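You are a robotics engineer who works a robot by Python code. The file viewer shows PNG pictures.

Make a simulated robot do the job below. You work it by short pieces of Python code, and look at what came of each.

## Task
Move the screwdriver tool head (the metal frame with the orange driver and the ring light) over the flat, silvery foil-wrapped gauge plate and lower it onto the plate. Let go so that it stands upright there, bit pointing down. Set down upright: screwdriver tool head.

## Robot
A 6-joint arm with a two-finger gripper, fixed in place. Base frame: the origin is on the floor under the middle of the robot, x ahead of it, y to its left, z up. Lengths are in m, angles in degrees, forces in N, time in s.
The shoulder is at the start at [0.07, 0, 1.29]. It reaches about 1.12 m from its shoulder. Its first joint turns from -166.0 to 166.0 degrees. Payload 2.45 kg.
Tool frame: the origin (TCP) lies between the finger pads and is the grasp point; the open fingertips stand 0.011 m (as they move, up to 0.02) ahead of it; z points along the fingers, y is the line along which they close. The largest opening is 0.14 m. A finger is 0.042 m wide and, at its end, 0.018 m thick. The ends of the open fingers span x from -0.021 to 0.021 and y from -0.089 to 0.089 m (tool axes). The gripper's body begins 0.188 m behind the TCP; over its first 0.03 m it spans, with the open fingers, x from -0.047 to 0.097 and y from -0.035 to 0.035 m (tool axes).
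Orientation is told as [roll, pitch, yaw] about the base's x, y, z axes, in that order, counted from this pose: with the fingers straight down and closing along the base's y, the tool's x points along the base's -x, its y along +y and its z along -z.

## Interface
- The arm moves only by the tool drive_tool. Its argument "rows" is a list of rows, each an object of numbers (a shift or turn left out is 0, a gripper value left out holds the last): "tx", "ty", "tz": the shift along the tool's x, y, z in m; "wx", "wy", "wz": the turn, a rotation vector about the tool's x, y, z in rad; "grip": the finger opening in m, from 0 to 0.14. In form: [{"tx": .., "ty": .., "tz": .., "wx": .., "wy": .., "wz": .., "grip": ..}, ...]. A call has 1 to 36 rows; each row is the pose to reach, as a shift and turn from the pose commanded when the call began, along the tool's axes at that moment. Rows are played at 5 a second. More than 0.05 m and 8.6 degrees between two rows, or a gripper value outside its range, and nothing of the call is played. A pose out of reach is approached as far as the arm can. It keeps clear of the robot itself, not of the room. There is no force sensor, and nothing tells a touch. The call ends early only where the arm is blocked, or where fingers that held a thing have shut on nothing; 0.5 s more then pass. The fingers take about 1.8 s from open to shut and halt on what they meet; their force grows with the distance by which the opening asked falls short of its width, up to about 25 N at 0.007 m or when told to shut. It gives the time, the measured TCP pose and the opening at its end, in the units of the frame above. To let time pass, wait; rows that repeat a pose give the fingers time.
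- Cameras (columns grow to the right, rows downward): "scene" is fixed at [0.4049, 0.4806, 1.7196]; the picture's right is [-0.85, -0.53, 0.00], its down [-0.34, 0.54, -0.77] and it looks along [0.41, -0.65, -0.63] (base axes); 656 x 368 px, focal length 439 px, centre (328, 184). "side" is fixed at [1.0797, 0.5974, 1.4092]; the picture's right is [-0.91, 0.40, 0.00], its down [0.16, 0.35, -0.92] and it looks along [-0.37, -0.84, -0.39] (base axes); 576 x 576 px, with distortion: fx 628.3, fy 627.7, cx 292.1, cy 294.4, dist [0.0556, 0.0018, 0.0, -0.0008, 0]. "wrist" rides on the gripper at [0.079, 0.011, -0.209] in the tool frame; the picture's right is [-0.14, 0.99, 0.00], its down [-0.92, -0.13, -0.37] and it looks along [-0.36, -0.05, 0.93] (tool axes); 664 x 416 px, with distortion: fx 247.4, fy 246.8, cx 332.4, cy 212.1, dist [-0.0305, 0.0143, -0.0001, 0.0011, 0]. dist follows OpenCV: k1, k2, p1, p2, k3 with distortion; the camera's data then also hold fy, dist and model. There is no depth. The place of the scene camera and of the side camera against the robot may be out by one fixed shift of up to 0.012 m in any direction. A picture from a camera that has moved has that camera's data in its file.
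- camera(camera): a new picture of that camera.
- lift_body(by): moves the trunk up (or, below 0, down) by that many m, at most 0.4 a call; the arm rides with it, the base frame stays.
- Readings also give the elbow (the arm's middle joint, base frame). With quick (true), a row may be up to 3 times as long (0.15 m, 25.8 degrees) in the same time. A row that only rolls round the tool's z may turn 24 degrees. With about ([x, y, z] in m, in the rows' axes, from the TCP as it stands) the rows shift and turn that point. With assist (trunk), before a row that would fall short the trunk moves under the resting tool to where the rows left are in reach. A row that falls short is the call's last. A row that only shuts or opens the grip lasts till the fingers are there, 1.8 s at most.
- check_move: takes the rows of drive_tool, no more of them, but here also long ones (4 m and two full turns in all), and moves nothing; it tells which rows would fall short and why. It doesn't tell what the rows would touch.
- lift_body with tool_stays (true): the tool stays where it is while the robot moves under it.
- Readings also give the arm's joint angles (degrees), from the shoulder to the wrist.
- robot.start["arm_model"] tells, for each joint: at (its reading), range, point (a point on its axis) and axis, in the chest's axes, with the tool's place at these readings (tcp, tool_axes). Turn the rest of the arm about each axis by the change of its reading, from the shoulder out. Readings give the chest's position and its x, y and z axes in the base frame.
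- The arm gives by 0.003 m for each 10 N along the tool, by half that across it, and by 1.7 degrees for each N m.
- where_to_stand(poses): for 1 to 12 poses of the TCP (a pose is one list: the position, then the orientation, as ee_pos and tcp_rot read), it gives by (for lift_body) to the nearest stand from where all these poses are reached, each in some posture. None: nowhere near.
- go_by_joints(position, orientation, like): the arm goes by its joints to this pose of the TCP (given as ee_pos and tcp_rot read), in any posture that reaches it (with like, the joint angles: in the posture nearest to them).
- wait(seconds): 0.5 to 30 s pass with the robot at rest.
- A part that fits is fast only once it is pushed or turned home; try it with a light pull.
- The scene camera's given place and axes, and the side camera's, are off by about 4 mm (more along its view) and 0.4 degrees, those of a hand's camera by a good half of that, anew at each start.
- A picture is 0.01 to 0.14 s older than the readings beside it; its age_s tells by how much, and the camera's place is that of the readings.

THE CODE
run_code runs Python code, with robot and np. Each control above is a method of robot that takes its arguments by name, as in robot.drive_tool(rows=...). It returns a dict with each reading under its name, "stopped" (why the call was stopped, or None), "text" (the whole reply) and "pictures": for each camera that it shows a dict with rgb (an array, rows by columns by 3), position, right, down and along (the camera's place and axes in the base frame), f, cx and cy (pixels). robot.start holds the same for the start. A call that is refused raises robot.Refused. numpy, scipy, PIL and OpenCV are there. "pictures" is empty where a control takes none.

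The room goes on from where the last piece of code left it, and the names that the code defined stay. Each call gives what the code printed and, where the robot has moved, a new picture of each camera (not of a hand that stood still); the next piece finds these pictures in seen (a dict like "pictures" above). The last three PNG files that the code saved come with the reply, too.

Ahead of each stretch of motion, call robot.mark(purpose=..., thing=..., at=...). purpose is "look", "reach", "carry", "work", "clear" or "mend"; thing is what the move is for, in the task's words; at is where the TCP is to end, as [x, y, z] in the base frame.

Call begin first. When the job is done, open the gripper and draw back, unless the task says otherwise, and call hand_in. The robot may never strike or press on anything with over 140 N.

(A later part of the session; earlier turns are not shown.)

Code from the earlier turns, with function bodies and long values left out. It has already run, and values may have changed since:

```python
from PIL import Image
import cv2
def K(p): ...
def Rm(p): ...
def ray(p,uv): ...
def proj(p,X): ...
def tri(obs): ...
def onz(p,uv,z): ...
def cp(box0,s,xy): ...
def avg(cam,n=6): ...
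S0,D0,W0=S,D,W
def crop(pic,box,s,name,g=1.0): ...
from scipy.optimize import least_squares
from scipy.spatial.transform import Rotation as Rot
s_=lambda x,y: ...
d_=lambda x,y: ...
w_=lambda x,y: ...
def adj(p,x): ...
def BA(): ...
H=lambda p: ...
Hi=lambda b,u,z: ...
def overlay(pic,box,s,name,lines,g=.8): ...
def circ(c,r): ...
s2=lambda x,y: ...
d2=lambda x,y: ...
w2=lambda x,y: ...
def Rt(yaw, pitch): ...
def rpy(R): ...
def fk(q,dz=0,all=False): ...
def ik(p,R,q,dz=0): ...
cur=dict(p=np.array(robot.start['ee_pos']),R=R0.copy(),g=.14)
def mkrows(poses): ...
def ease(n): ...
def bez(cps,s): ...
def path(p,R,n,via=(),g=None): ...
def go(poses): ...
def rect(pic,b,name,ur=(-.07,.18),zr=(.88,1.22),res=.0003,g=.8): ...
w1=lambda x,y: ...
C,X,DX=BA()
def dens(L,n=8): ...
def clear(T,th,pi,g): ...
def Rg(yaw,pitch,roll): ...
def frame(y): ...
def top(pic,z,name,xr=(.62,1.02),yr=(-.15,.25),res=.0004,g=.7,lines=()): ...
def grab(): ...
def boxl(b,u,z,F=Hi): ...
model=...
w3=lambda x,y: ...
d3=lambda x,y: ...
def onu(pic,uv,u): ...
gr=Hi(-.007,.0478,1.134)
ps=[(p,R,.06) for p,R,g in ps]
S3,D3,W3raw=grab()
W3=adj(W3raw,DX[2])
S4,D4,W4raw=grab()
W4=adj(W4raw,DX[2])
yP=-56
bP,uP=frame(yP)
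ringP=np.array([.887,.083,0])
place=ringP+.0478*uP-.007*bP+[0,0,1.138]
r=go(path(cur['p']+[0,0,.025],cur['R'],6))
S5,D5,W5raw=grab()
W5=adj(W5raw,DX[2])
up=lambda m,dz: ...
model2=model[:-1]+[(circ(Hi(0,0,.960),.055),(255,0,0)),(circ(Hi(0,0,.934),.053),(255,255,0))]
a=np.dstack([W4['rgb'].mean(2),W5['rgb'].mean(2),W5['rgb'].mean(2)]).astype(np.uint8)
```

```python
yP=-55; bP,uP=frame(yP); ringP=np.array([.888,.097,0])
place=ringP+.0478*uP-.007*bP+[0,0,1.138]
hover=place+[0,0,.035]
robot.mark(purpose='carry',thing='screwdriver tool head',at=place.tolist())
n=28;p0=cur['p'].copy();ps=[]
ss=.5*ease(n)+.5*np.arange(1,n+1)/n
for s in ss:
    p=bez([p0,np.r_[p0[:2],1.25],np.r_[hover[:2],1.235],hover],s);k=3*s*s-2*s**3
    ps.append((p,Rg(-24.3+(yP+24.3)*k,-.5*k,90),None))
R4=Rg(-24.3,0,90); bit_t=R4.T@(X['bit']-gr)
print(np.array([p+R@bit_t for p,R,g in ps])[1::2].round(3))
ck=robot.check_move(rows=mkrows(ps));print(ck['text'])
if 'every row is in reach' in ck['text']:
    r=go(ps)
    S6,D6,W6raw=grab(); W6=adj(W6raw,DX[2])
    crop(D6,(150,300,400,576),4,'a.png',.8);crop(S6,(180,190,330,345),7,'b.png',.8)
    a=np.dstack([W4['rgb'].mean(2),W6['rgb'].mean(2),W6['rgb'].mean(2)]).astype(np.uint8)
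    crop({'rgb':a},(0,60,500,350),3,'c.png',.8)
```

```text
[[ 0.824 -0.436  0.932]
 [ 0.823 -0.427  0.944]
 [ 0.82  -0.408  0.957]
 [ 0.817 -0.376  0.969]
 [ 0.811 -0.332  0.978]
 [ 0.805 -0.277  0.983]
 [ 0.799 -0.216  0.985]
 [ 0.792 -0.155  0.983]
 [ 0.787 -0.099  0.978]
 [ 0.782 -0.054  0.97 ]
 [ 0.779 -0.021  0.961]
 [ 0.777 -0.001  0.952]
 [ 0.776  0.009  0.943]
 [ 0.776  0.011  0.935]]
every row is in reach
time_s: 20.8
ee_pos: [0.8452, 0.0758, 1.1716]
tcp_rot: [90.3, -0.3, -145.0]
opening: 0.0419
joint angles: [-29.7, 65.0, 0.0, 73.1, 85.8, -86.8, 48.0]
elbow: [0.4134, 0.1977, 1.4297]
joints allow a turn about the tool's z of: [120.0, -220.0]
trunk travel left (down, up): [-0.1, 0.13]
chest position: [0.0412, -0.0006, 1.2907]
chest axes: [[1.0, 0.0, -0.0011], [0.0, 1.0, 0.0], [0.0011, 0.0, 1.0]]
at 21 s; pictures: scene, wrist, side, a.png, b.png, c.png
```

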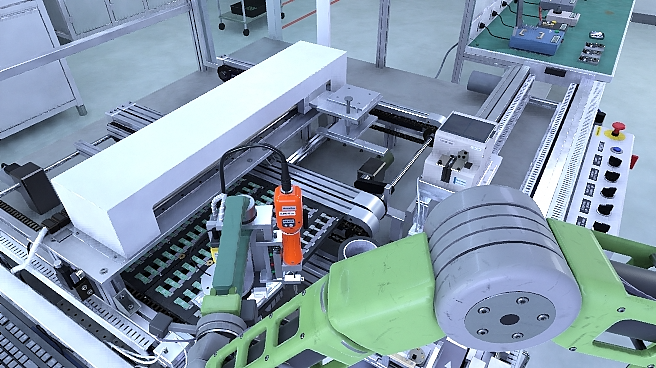

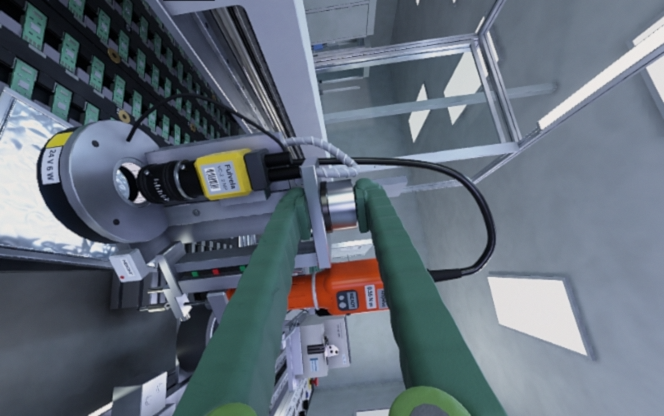

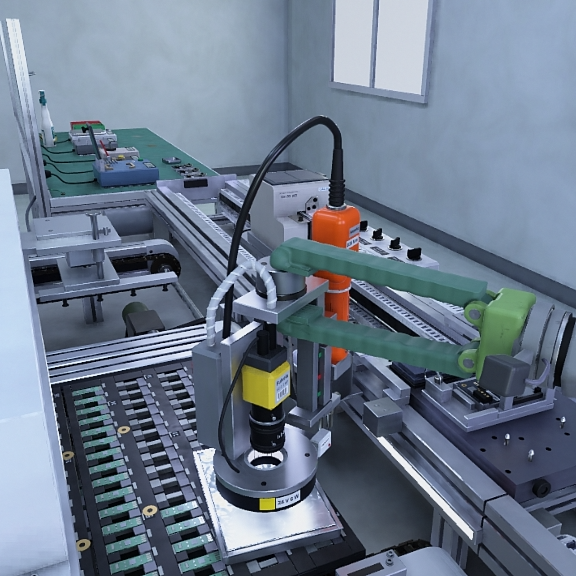

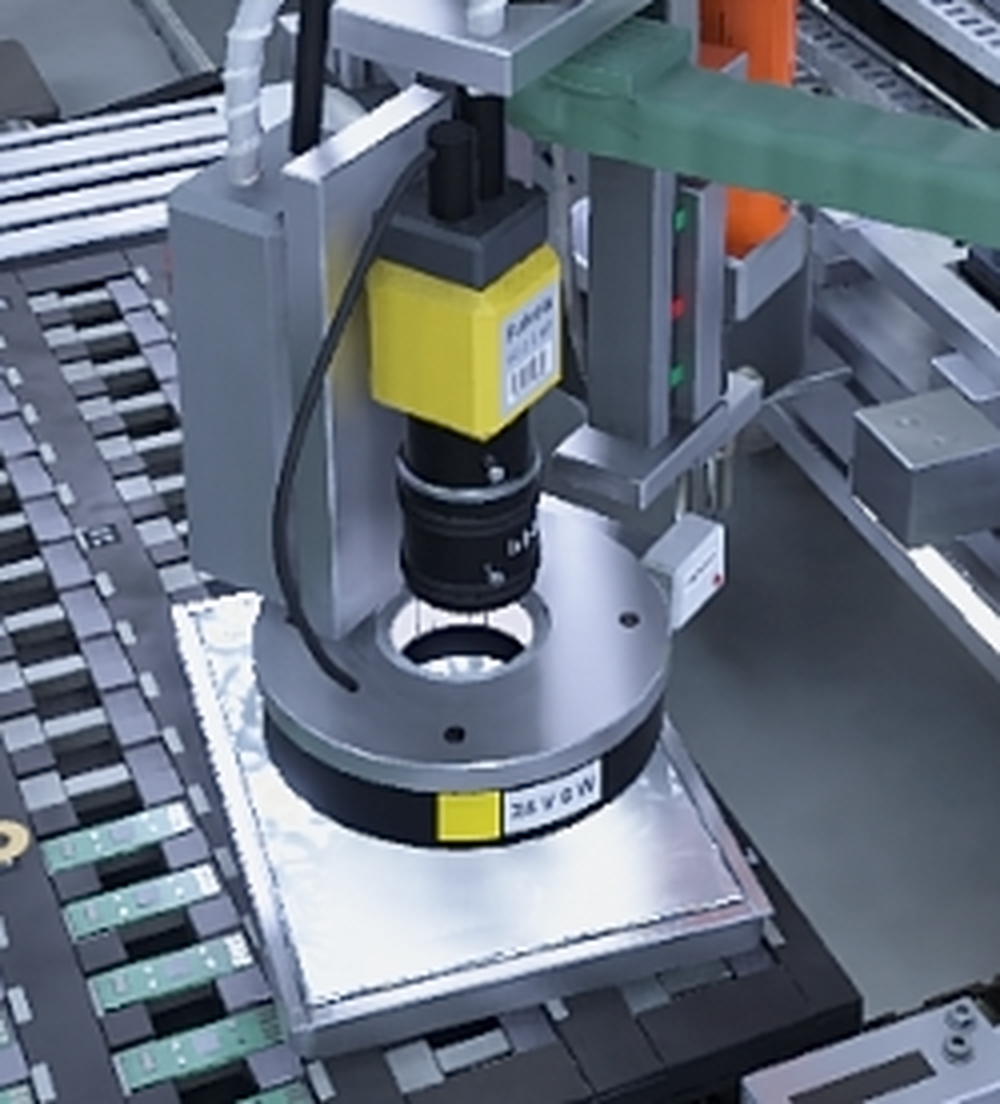

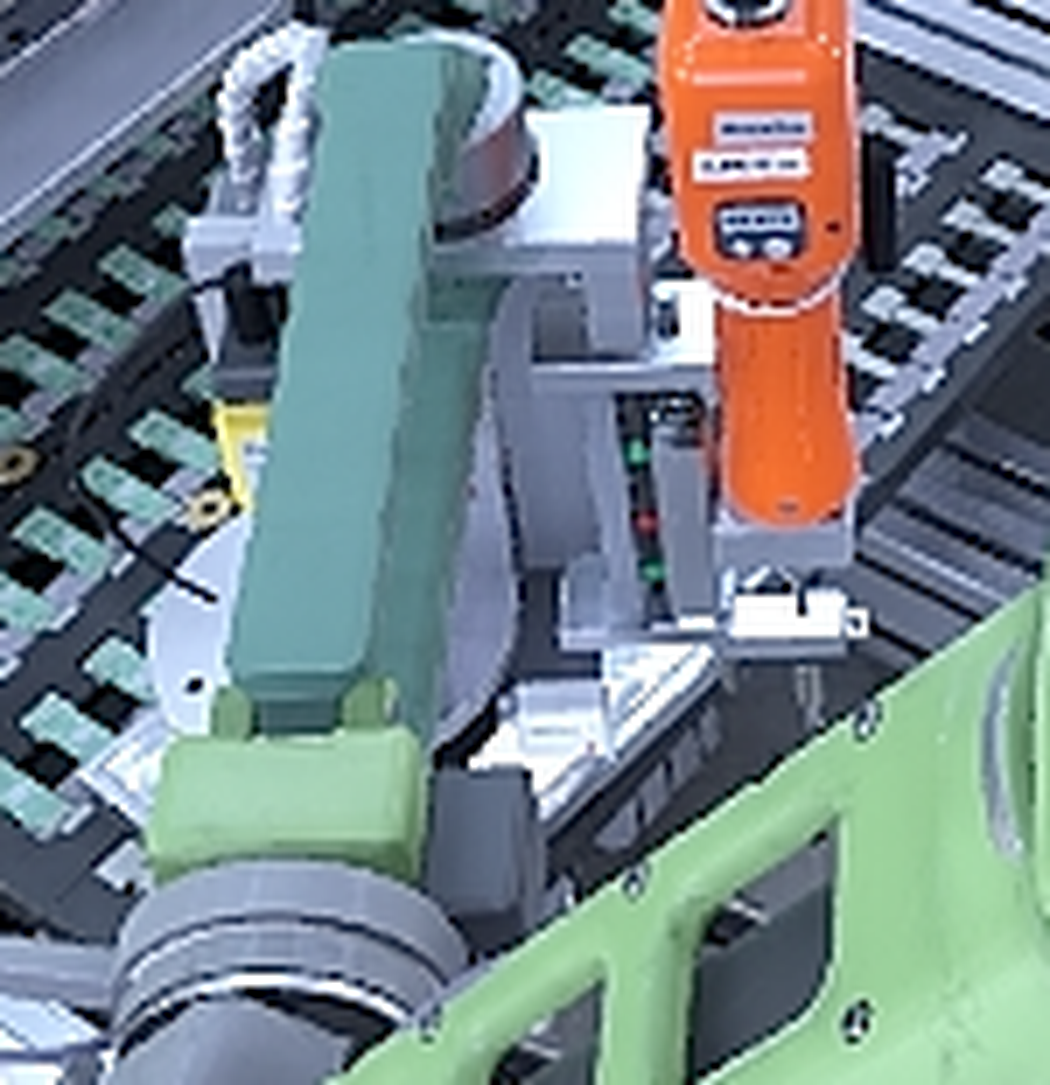

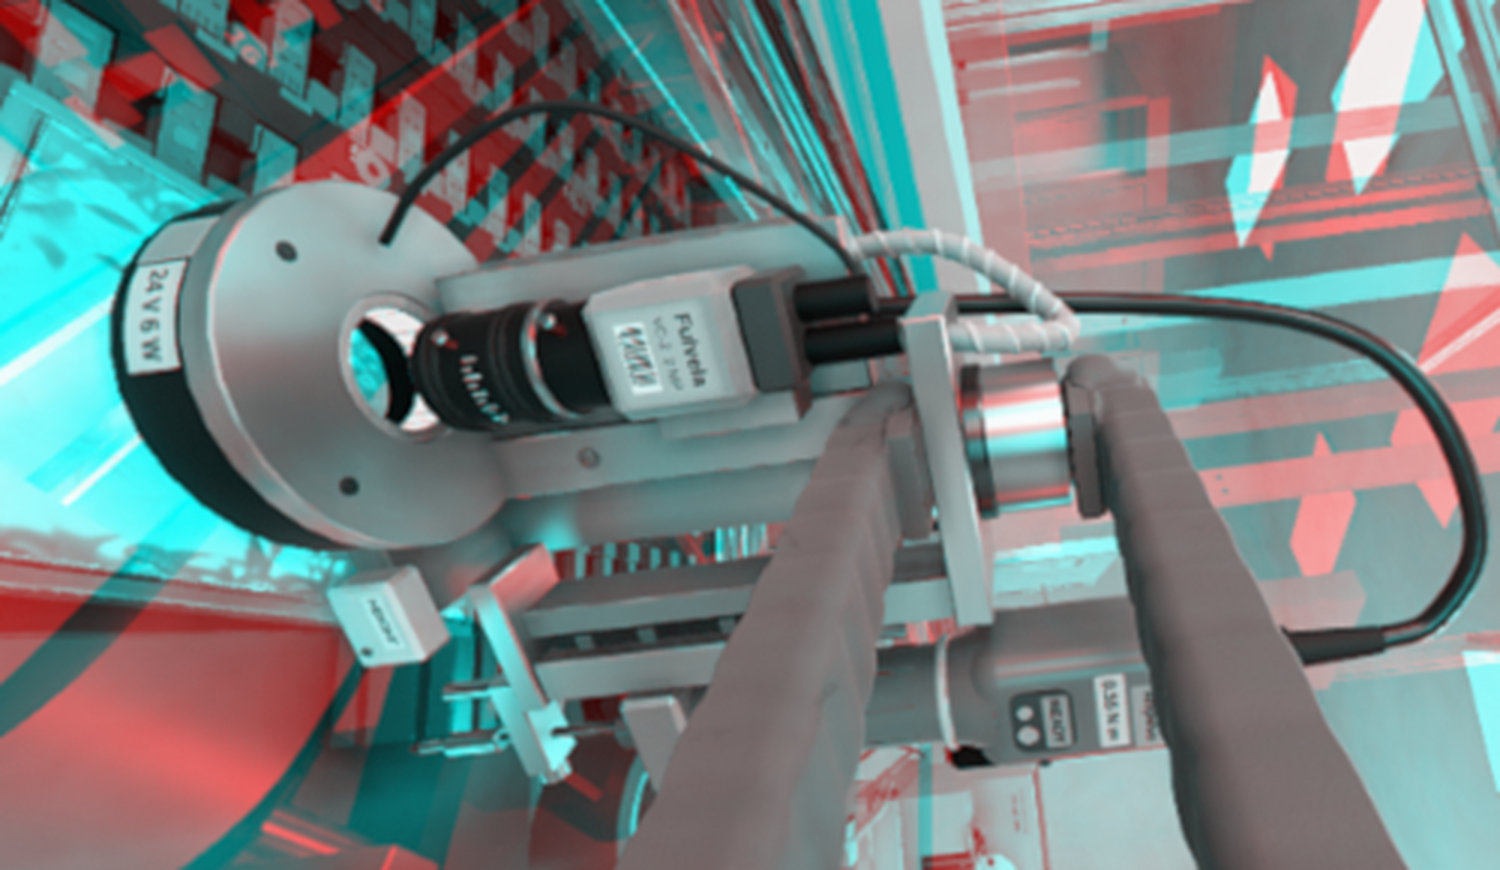

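```python
d6=lambda x,y:cp((150,300),4,(x,y)); s6=lambda x,y:cp((180,190),7,(x,y))
ob=[('holeA',D6,d6(630,620)),('holeB',D6,d6(454,734)),('tp_fl',D6,d6(511,55)),('stick',D6,d6(469,816)),('red',D6,d6(678,307)),('g1',D6,d6(680,219)),('g2',D6,d6(676,376)),('thin',D6,d6(354,687)),('otop',D6,(336.5,207)),
    ('holeB',S6,s6(195,685)),('thin',S6,s6(213,599)),('red',S6,s6(645,522)),('g1',S6,s6(637,452)),('g2',S6,s6(653,572)),('tp_fr',S6,s6(640,245))]
def headpose(ob):
    def T(x): return lambda P:(np.array(P)-Hi(0,0,.934))@Rot.from_euler('zxy',x[3:],degrees=True).as_matrix().T+x[:3]
    f=lambda x:np.concatenate([proj(c,T(x)(X[n]))[0]-uv for n,c,uv in ob])
    o=least_squares(f,[.888,.097,.97,-30,0,0],loss='soft_l1');print(o.x.round(4),o.fun.round(1));return o.x,T(o.x)
hp,T=headpose(ob)
print('bit',T(X['bit']),'pin',T(X['pin']))
pl=np.array([X['pl%d'%i] for i in(0,1,2,3,0)])
L=[(pl,(255,0,0)),(T(circ(Hi(0,0,.934),.053)),(255,255,0)),(T(circ(Hi(0,0,.9605),.055)),(0,255,255)),(circ(np.r_[hp[:2],.938],.053),(0,200,0)),(np.array([[.818,-.1,.924],[.818,.185,.924]]),(255,0,255))]
for n in('bit','pin'): L.append((np.array([T(X[n]),T(X[n])-[0,0,.034]]),(0,255,0)))
overlay(D6,(170,390,380,576),5,'a.png',L);overlay(W6,(0,60,260,340),4,'b.png',L)
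top(S6,.934,'t1.png',xr=(.74,1.08),yr=(-.40,-.22),res=.0003);top(adj(W0,DX[2]),.934,'t3.png',xr=(.74,1.08),yr=(-.40,-.22),res=.0003);top(W5,.934,'t2.png',xr=(.74,1.08),yr=(-.40,-.22),res=.0003);top(D5,.934,'t3.png',xr=(.74,1.08),yr=(-.40,-.22),res=.0003)
Image.fromarray(np.hstack([np.array(Image.open('t%d.png'%i)) for i in(1,2,3)])).save('c.png')
import os
for i in(1,2,3): os.remove('t%d.png'%i)
```

```text
[  0.8888   0.0974   0.9704 -30.8041  -0.4049  -0.1811] [-0.4  0.   0.1 -0.2  0.9  0.1 -0.2  0.   0.4  0.  -0.7  0.3  0.7 -0.1 -0.3  0.1 -0.4 -0.3 -0.  -0.1 -0.  -0.1  0.3  0.   0.3  0.3 -0.   0.3 -0.3
 -0.4]
bit [0.77579435 0.01334586 0.93263351] pin [0.79437507 0.03212476 0.95652865]
at 21 s; pictures: a.png, b.png, c.png
```

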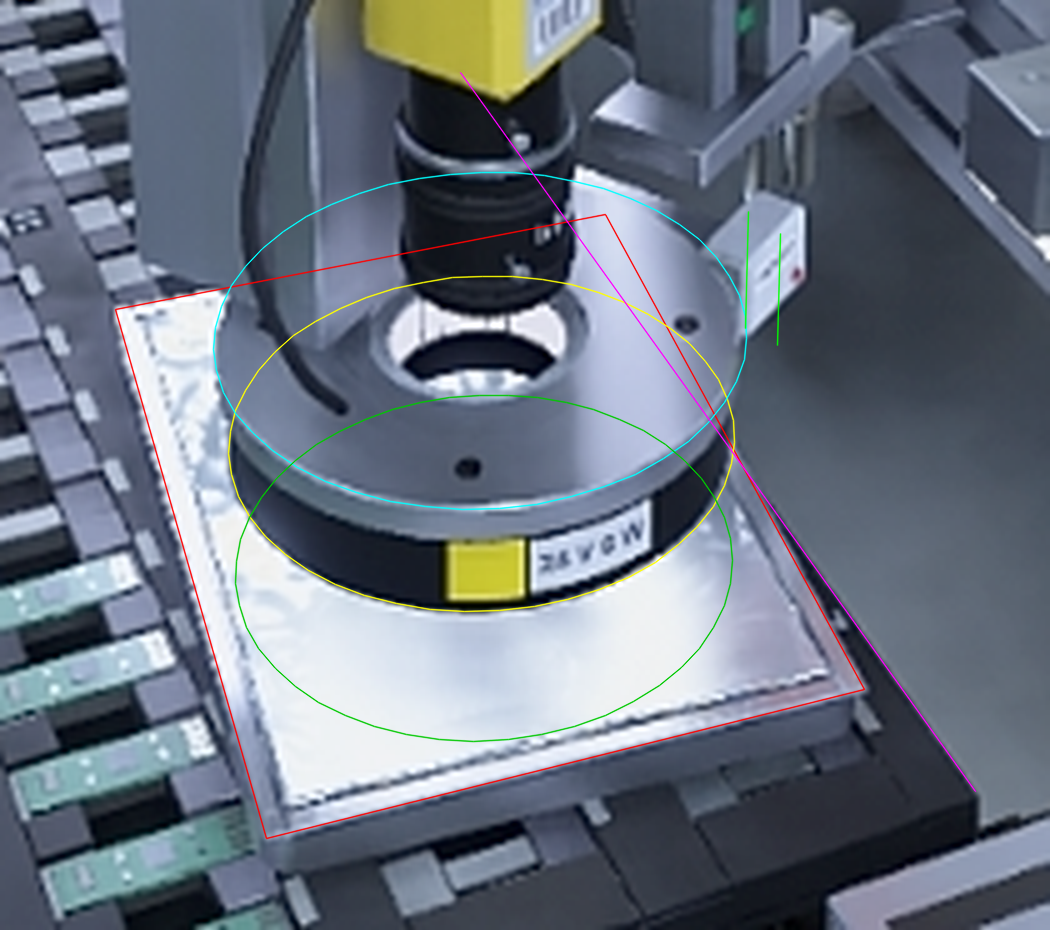

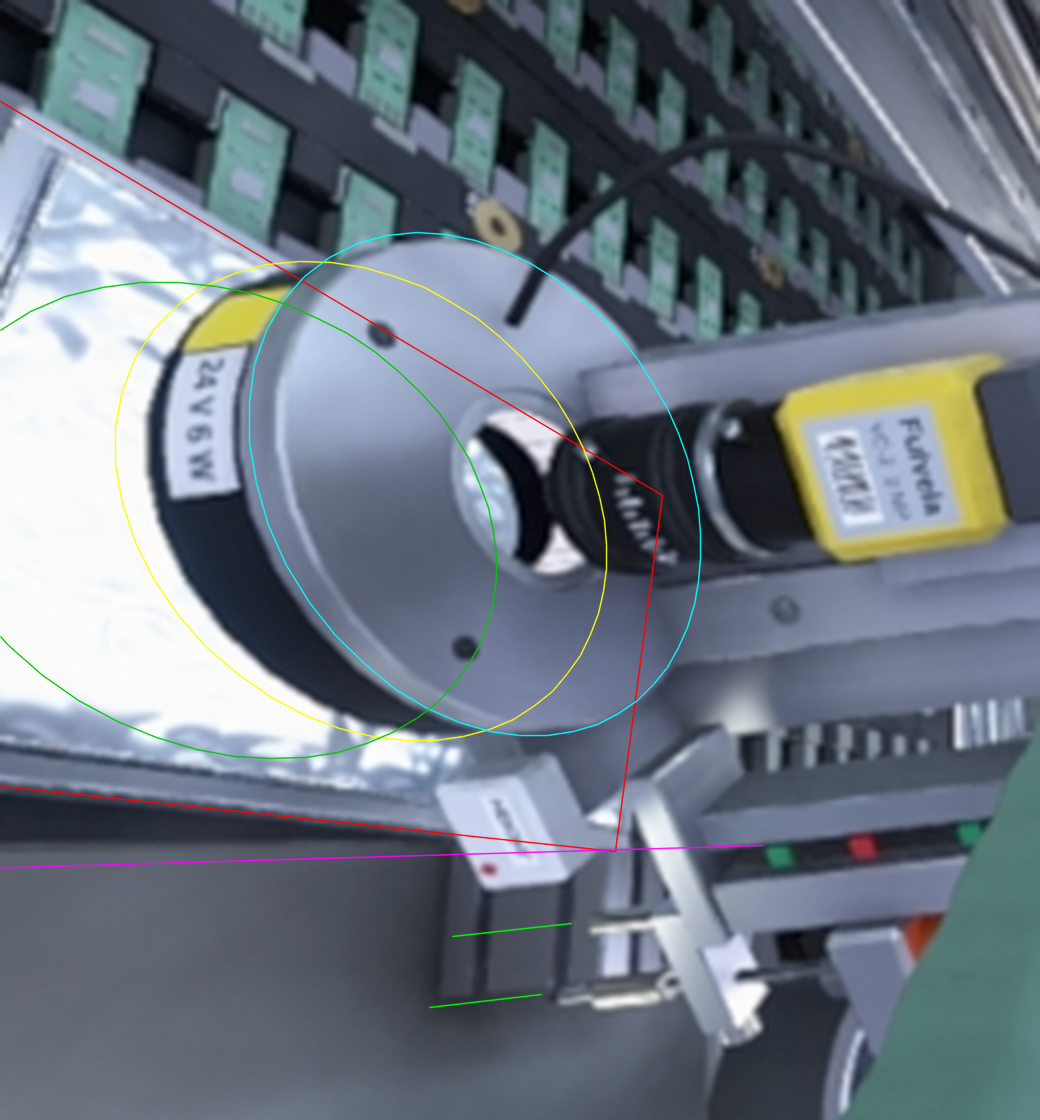

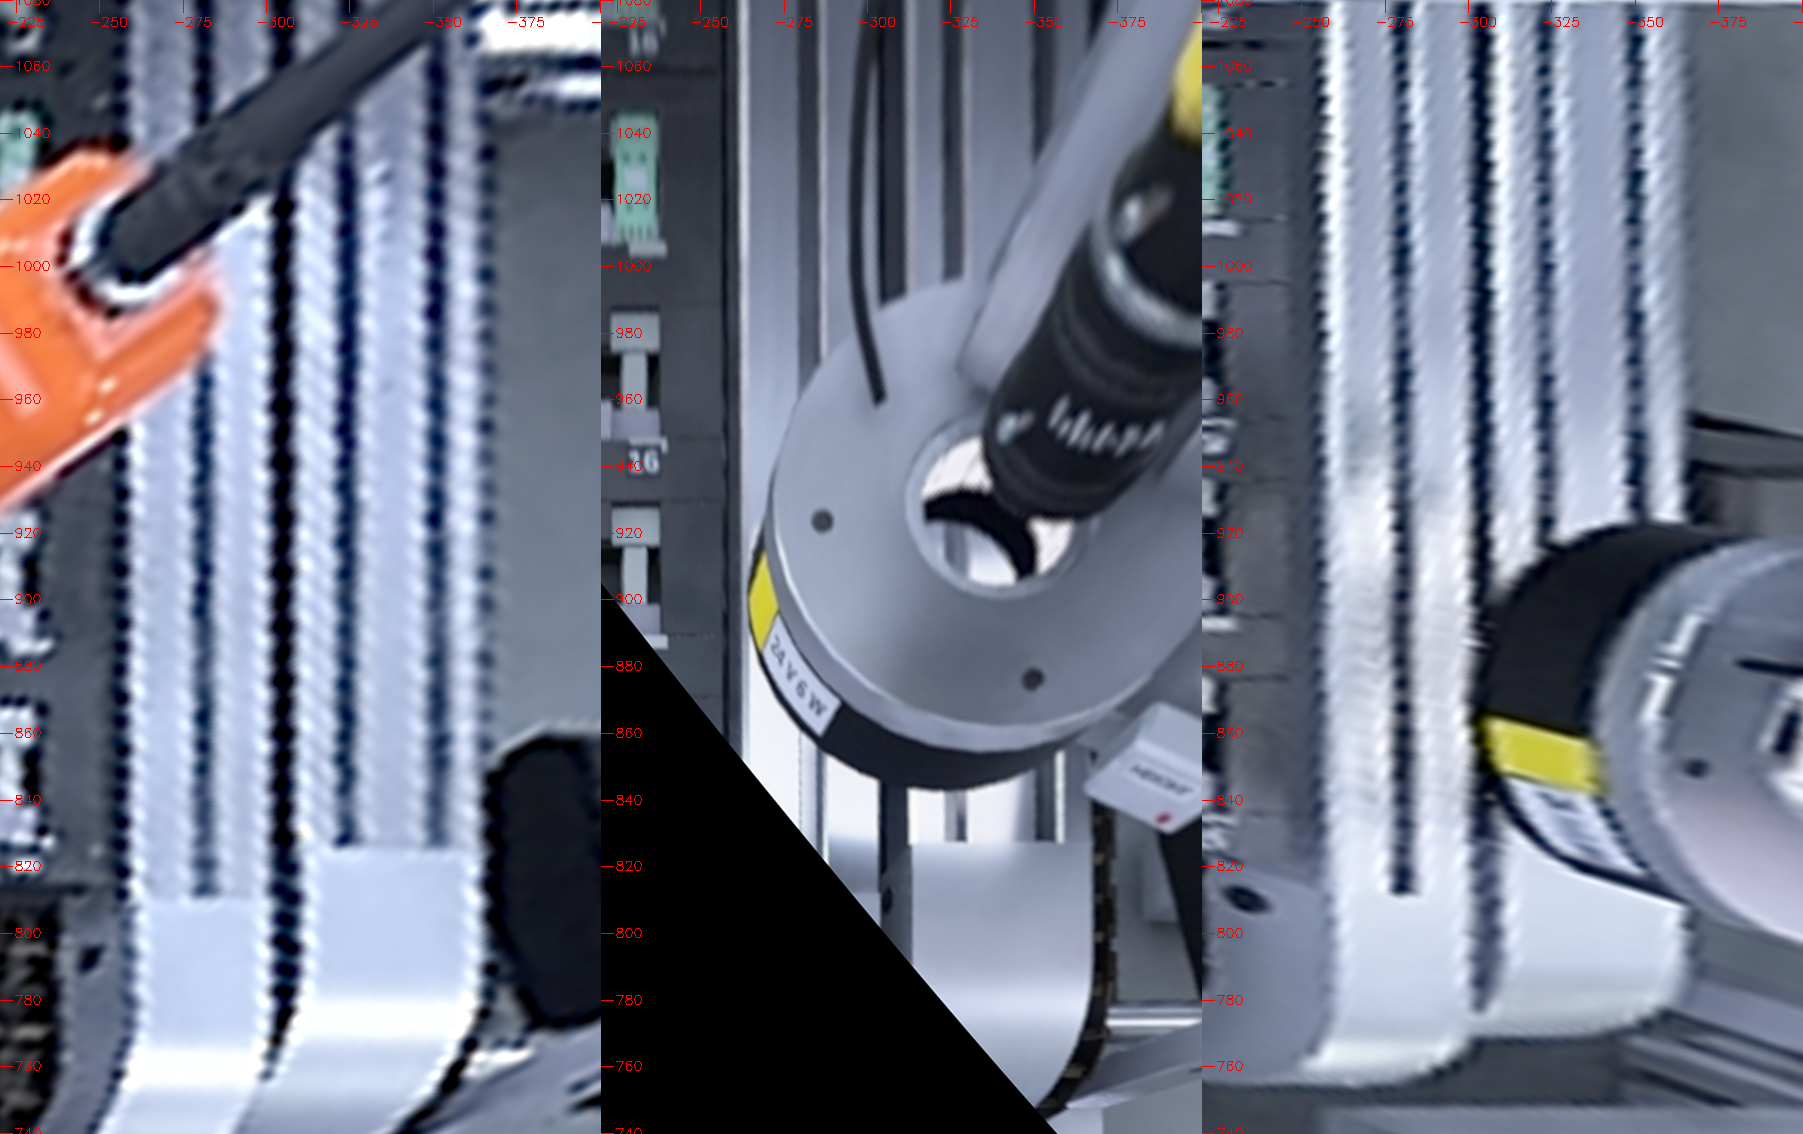

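```python
robot.mark(purpose='carry',thing='screwdriver tool head',at=place.tolist())
r=go(path(place,Rg(yP,-.1,90),10))
S7,D7,W7raw=grab(); W7=adj(W7raw,DX[2])
crop(D7,(150,300,400,576),4,'a.png',.8)
def track(A,B,uv,guess,h=6,w=6):
    a=cv2.getRectSubPix(A['rgb'],(2*h+1,2*h+1),tuple(map(float,uv)));b=cv2.getRectSubPix(B['rgb'],(2*(h+w)+1,)*2,tuple(map(float,guess)))
    a=cv2.resize(a,None,fx=8,fy=8,interpolation=cv2.INTER_CUBIC);b=cv2.resize(b,None,fx=8,fy=8,interpolation=cv2.INTER_CUBIC)
    m=cv2.matchTemplate(b,a,cv2.TM_CCOEFF_NORMED);_,v,_,l=cv2.minMaxLoc(m);return np.array(guess)+np.array(l)/8-w,v
def retrack(Dn,Sn,dz=-.032):
    out=[]
    for n,c,uv in ob:
        B=Dn if c is D6 else Sn
        g=uv+proj(c,T(X[n])+[0,0,dz])[0]-proj(c,T(X[n]))[0]
        u2,v=track(c,B,uv,g)
        if v>.75: out.append((n,B,u2))
    print(len(out),'tracked');return headpose(out)
hp7,T7=retrack(D7,S7)
a=np.dstack([W6['rgb'].mean(2),W7['rgb'].mean(2),W7['rgb'].mean(2)]).astype(np.uint8)
crop({'rgb':a},(0,60,500,350),3,'c.png',.8);crop(W7,(0,60,260,340),4,'b.png',.8)
```

```text
time_s: 22.9
ee_pos: [0.8467, 0.0739, 1.1418]
tcp_rot: [90.3, 0.0, -145.1]
opening: 0.0419
joint angles: [-29.6, 68.5, 0.0, 71.0, 85.8, -86.8, 49.6]
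elbow: [0.4188, 0.1989, 1.4055]
joints allow a turn about the tool's z of: [120.0, -220.0]
trunk travel left (down, up): [-0.1, 0.13]
chest position: [0.0407, -0.0008, 1.2908]
chest axes: [[1.0, 0.0, -0.0006], [0.0, 1.0, 0.0002], [0.0006, -0.0002, 1.0]]
12 tracked
[  0.8895   0.0977   0.9399 -30.8843   0.0072  -0.3368] [-0.4  0.   0.2 -0.4  0.7  0.1 -0.3  0.   0.3  0.  -0.7  0.2  0.5  0.1 -0.2 -0.1 -0.6 -0.4  0.4  0.5 -0.   0.4 -0.3  0.1]
at 23 s; pictures: scene, wrist, side, a.png, c.png, b.png
```

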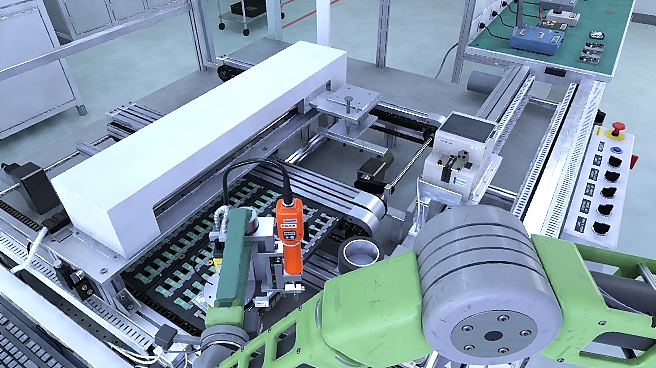

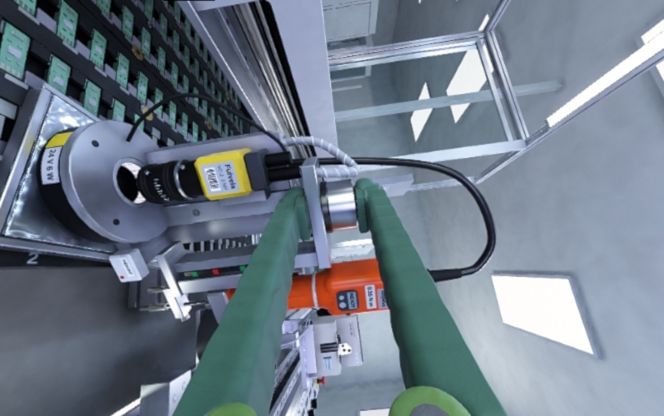

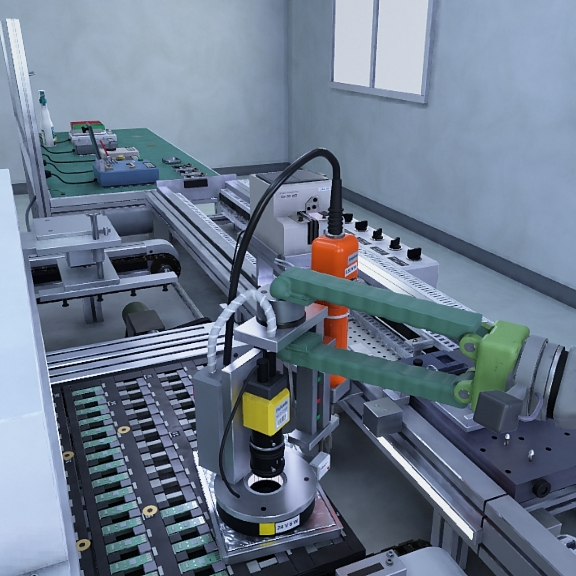

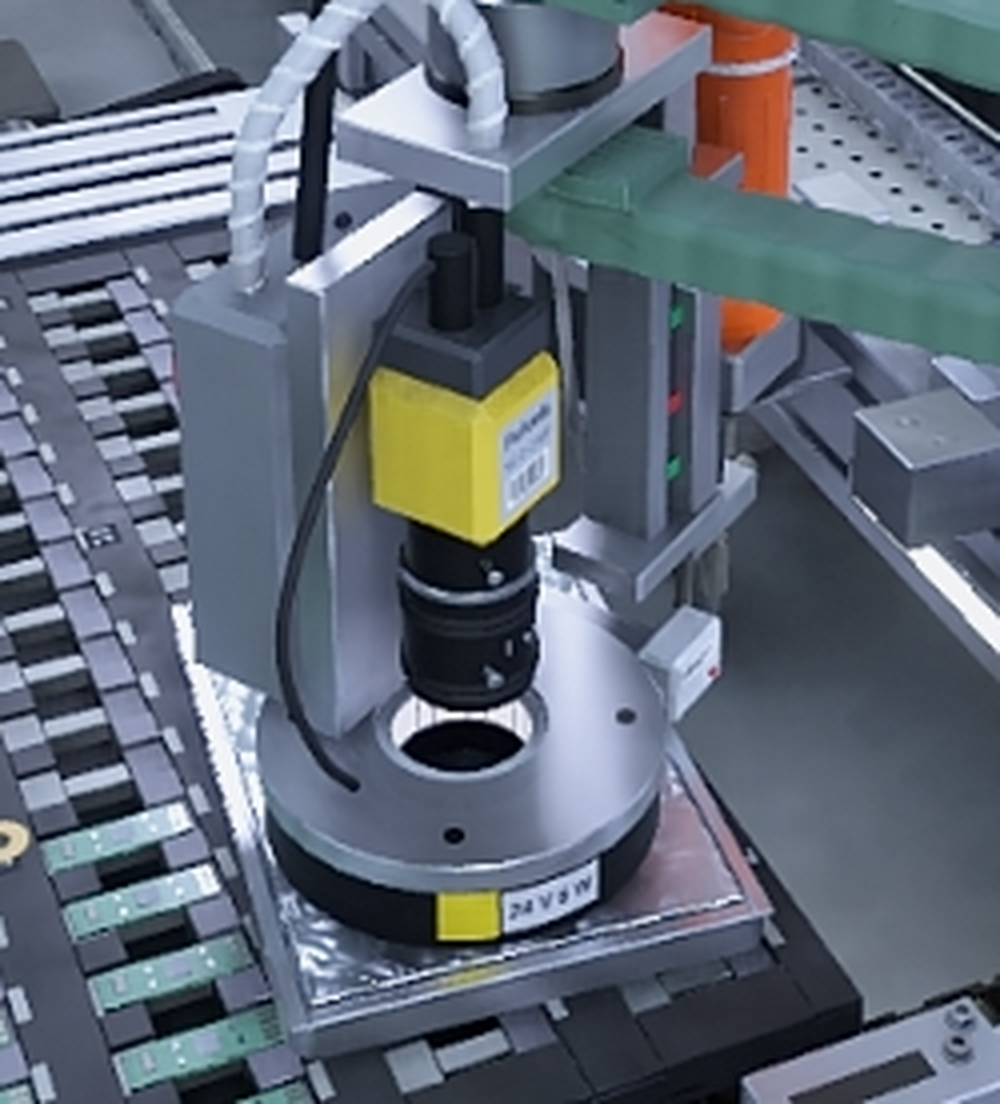

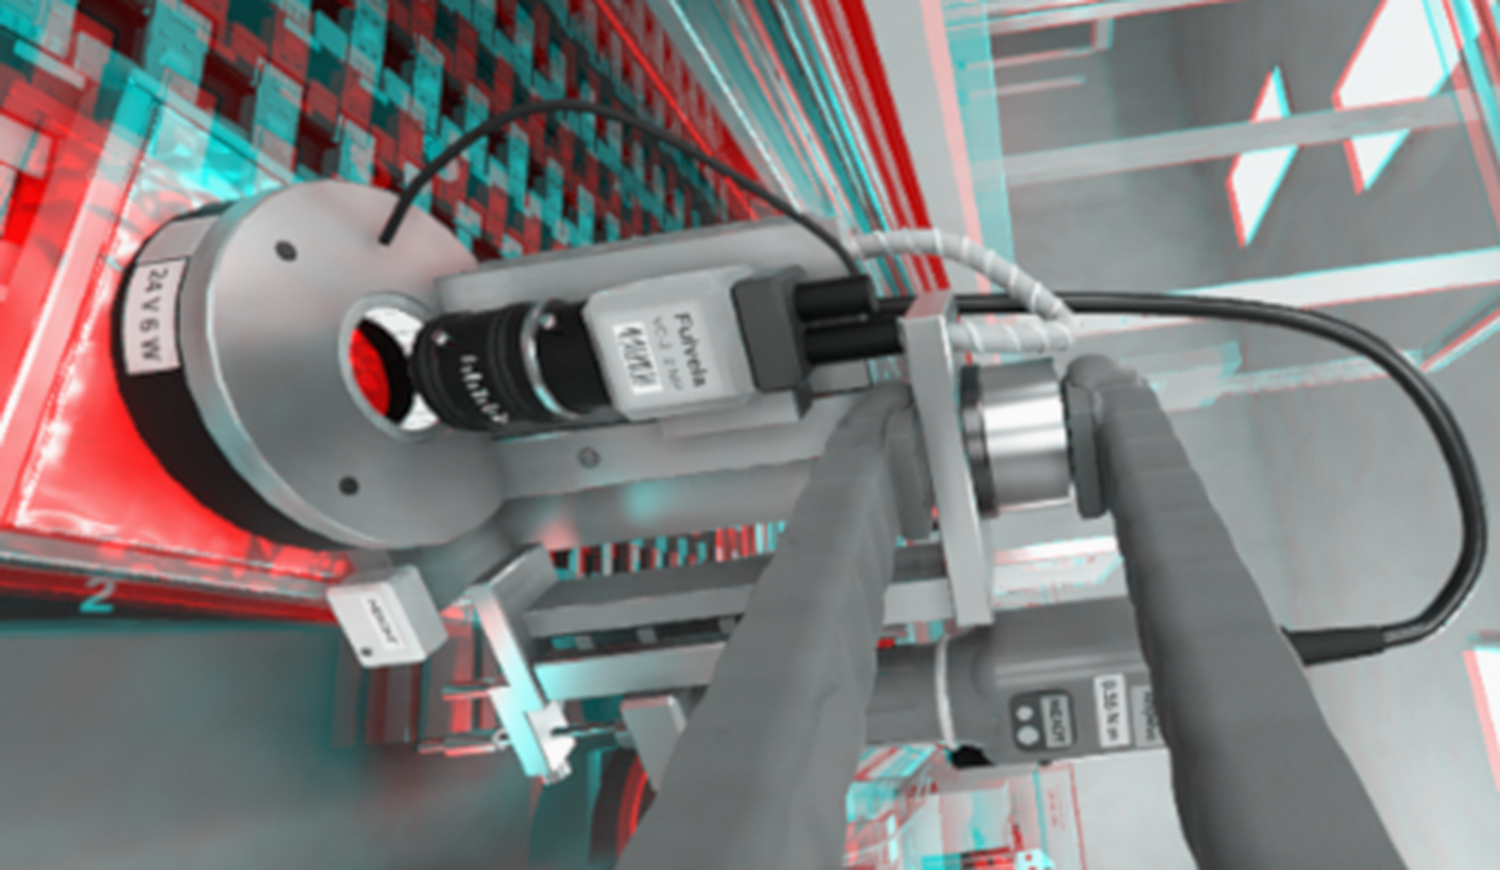

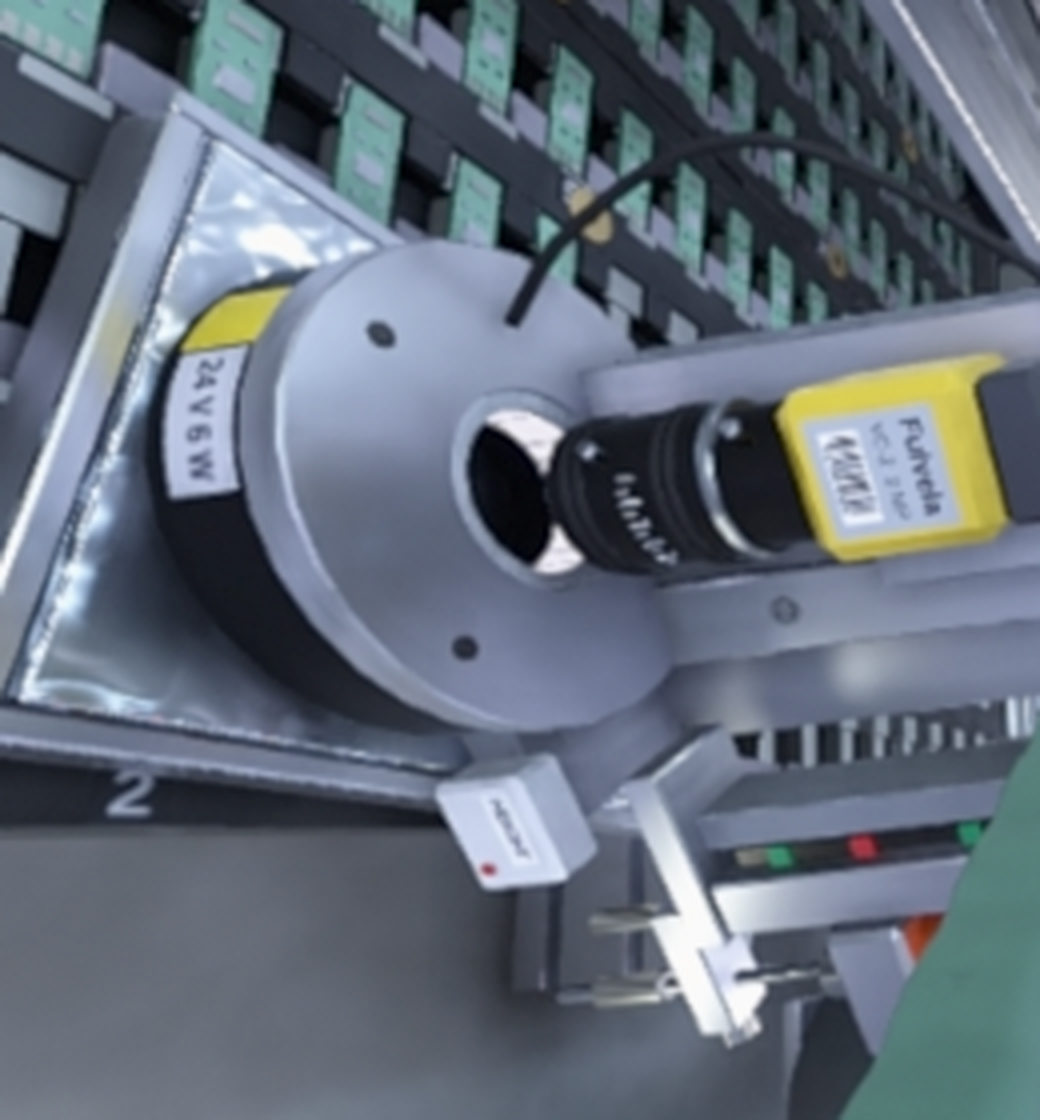

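```python
away=place-.12*bP+[0,0,.02]
robot.mark(purpose='clear',thing='screwdriver tool head',at=away.tolist())
r=go([(place+[0,0,dz],Rg(yP,0,90),g) for dz,g in[(.001,.042),(.002,.047),(.0025,.053),(.0025,.059)]])
S8,D8,W8raw=grab(); W8=adj(W8raw,DX[2])
hp8,T8=retrack(D8,S8)
crop(D8,(170,230,400,576),3,'a.png',.8);crop(W8,(220,120,440,300),5,'b.png',.8)
```

```text
time_s: 25.3
ee_pos: [0.8469, 0.0738, 1.1391]
tcp_rot: [90.0, 0.1, -145.1]
opening: 0.0592
joint angles: [-29.6, 68.5, 0.0, 71.0, 86.0, -86.5, 49.8]
elbow: [0.4198, 0.1983, 1.4064]
joints allow a turn about the tool's z of: [120.0, -220.0]
trunk travel left (down, up): [-0.1, 0.13]
chest position: [0.0405, 0.0002, 1.2907]
chest axes: [[1.0, 0.0, -0.0002], [0.0, 1.0, -0.0001], [0.0002, 0.0001, 1.0]]
13 tracked
[  0.8897   0.0982   0.9397 -30.9025   0.1496  -0.2807] [-0.4  0.2  0.1 -0.2  0.7  0.1 -0.3  0.2  0.3  0.1 -0.9 -6.1  0.5  0.2 -0.3 -0.  -0.6 -0.3  0.3  0.4  0.4  0.8 -0.2  0.4 -0.2  0.2]
at 25 s; pictures: scene, wrist, side, a.png, b.png
```

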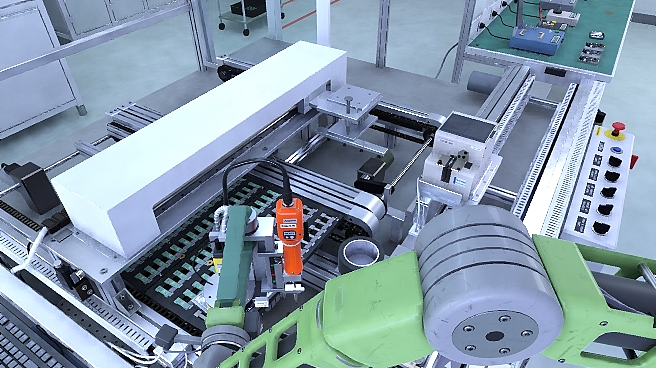

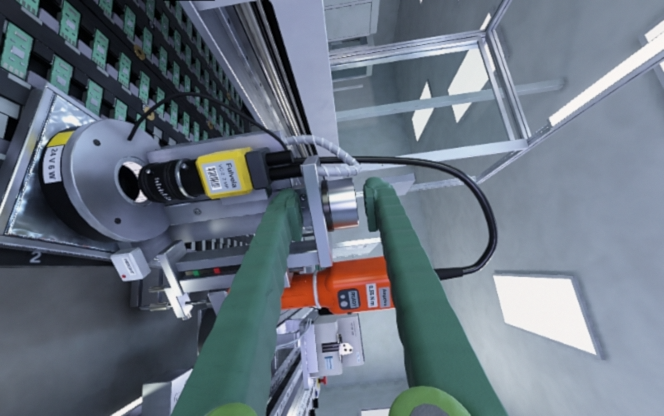

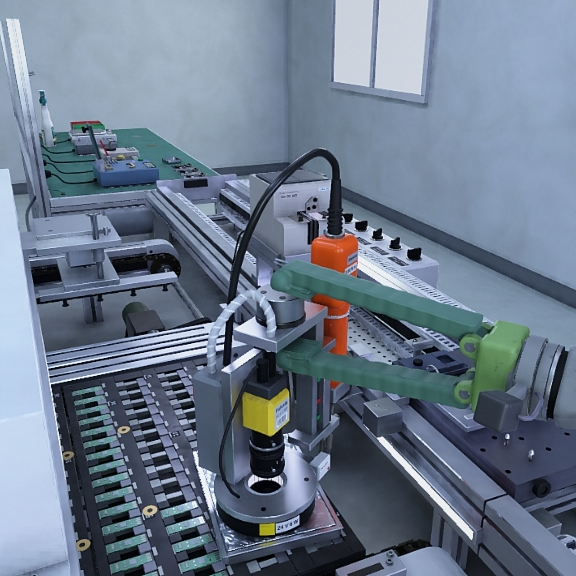

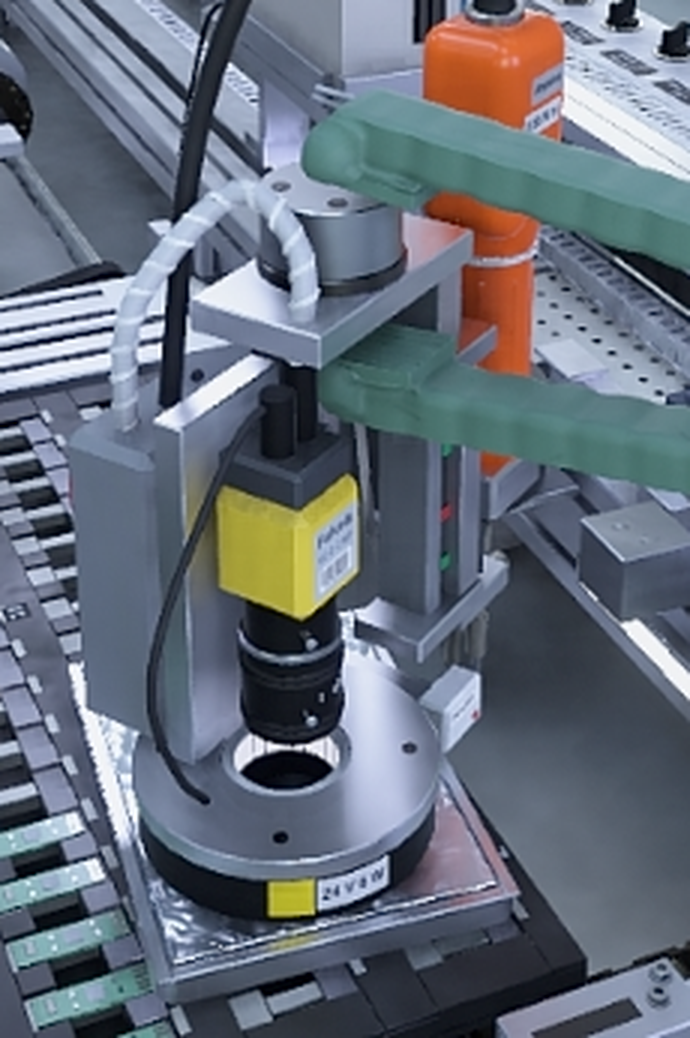

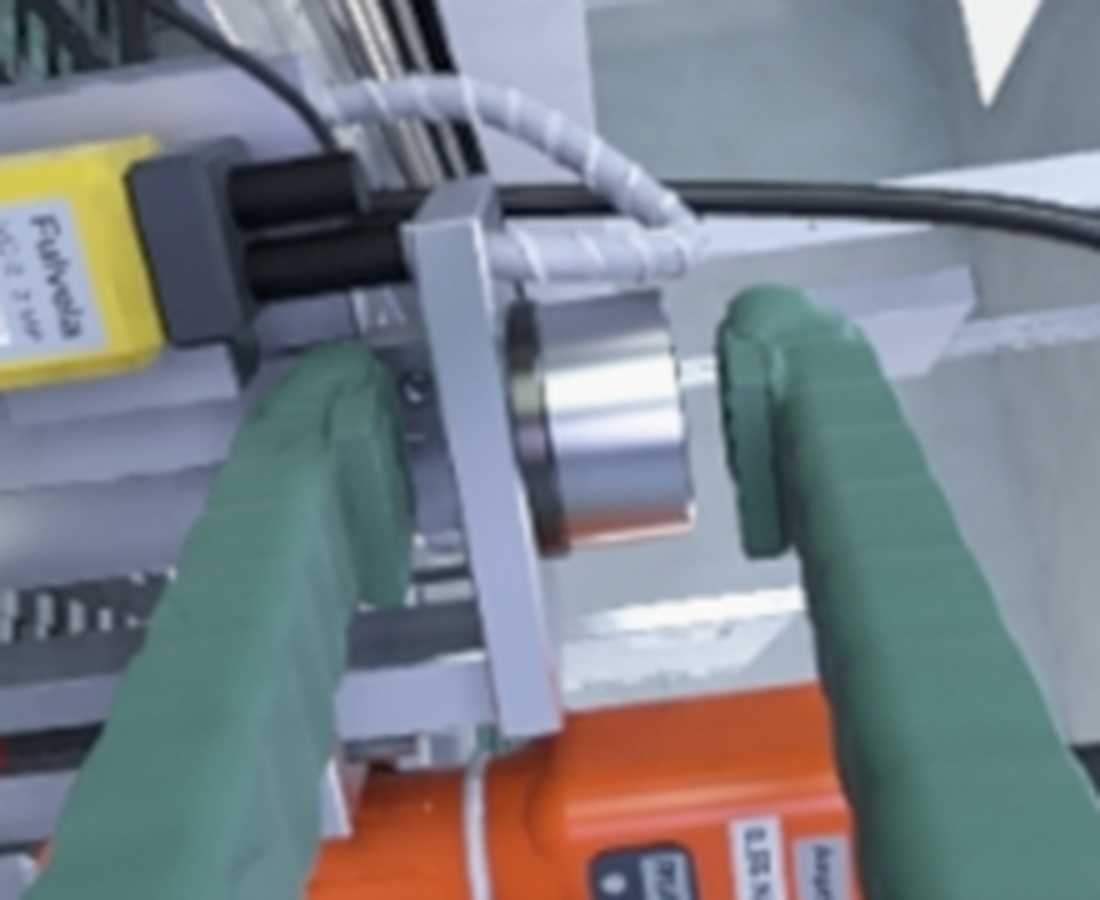

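```python
p0=cur['p'].copy();ps=[]
for s in ease(12):
    k=max(0,(s-.45)/.55)
    ps.append((p0-.12*s*bP+[0,0,.0175*k*k],cur['R'],.059+(.14-.059)*min(1,k)))
ck=robot.check_move(rows=mkrows(ps));print(ck['text'])
if 'every row is in reach' in ck['text']:
    robot.mark(purpose='clear',thing='screwdriver tool head',at=ps[-1][0].tolist())
    r=go(ps)
    S9,D9,W9raw=grab()
    hp9,T9=retrack(D9,S9)
    a=np.dstack([D0['rgb'].mean(2),D9['rgb'].mean(2),D9['rgb'].mean(2)]).astype(np.uint8)
    crop({'rgb':a},(0,100,576,576),2,'a.png',.8);crop(S9,(170,145,340,345),5,'b.png',.8)
    im=crop(W9raw,(60,60,480,320),3,'c.png',.8).rotate(90,expand=True);im.save('c.png')
```

```text
every row is in reach
time_s: 28.1
ee_pos: [0.7751, 0.1733, 1.1576]
tcp_rot: [90.0, 0.1, -145.2]
opening: 0.1399
joint angles: [-39.7, 66.6, 0.0, 71.9, 93.8, -93.2, 48.6]
elbow: [0.3763, 0.252, 1.4208]
joints allow a turn about the tool's z of: [120.0, -220.0]
trunk travel left (down, up): [-0.1, 0.13]
chest position: [0.0401, 0.0001, 1.2907]
chest axes: [[1.0, 0.0, 0.0001], [0.0, 1.0, 0.0], [-0.0001, 0.0, 1.0]]
13 tracked
[  0.8897   0.0981   0.9398 -30.8678   0.0549  -0.2712] [-0.4  0.1  0.2 -0.2  0.7  0.1 -0.3  0.2  0.3 -0.  -0.9 -0.1  0.4  0.  -0.3 -0.1 -0.5 -0.6  0.3  0.4  0.4  0.6 -0.2  0.3 -0.2  0. ]
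at 28 s; pictures: scene, wrist, side, a.png, b.png, c.png
```

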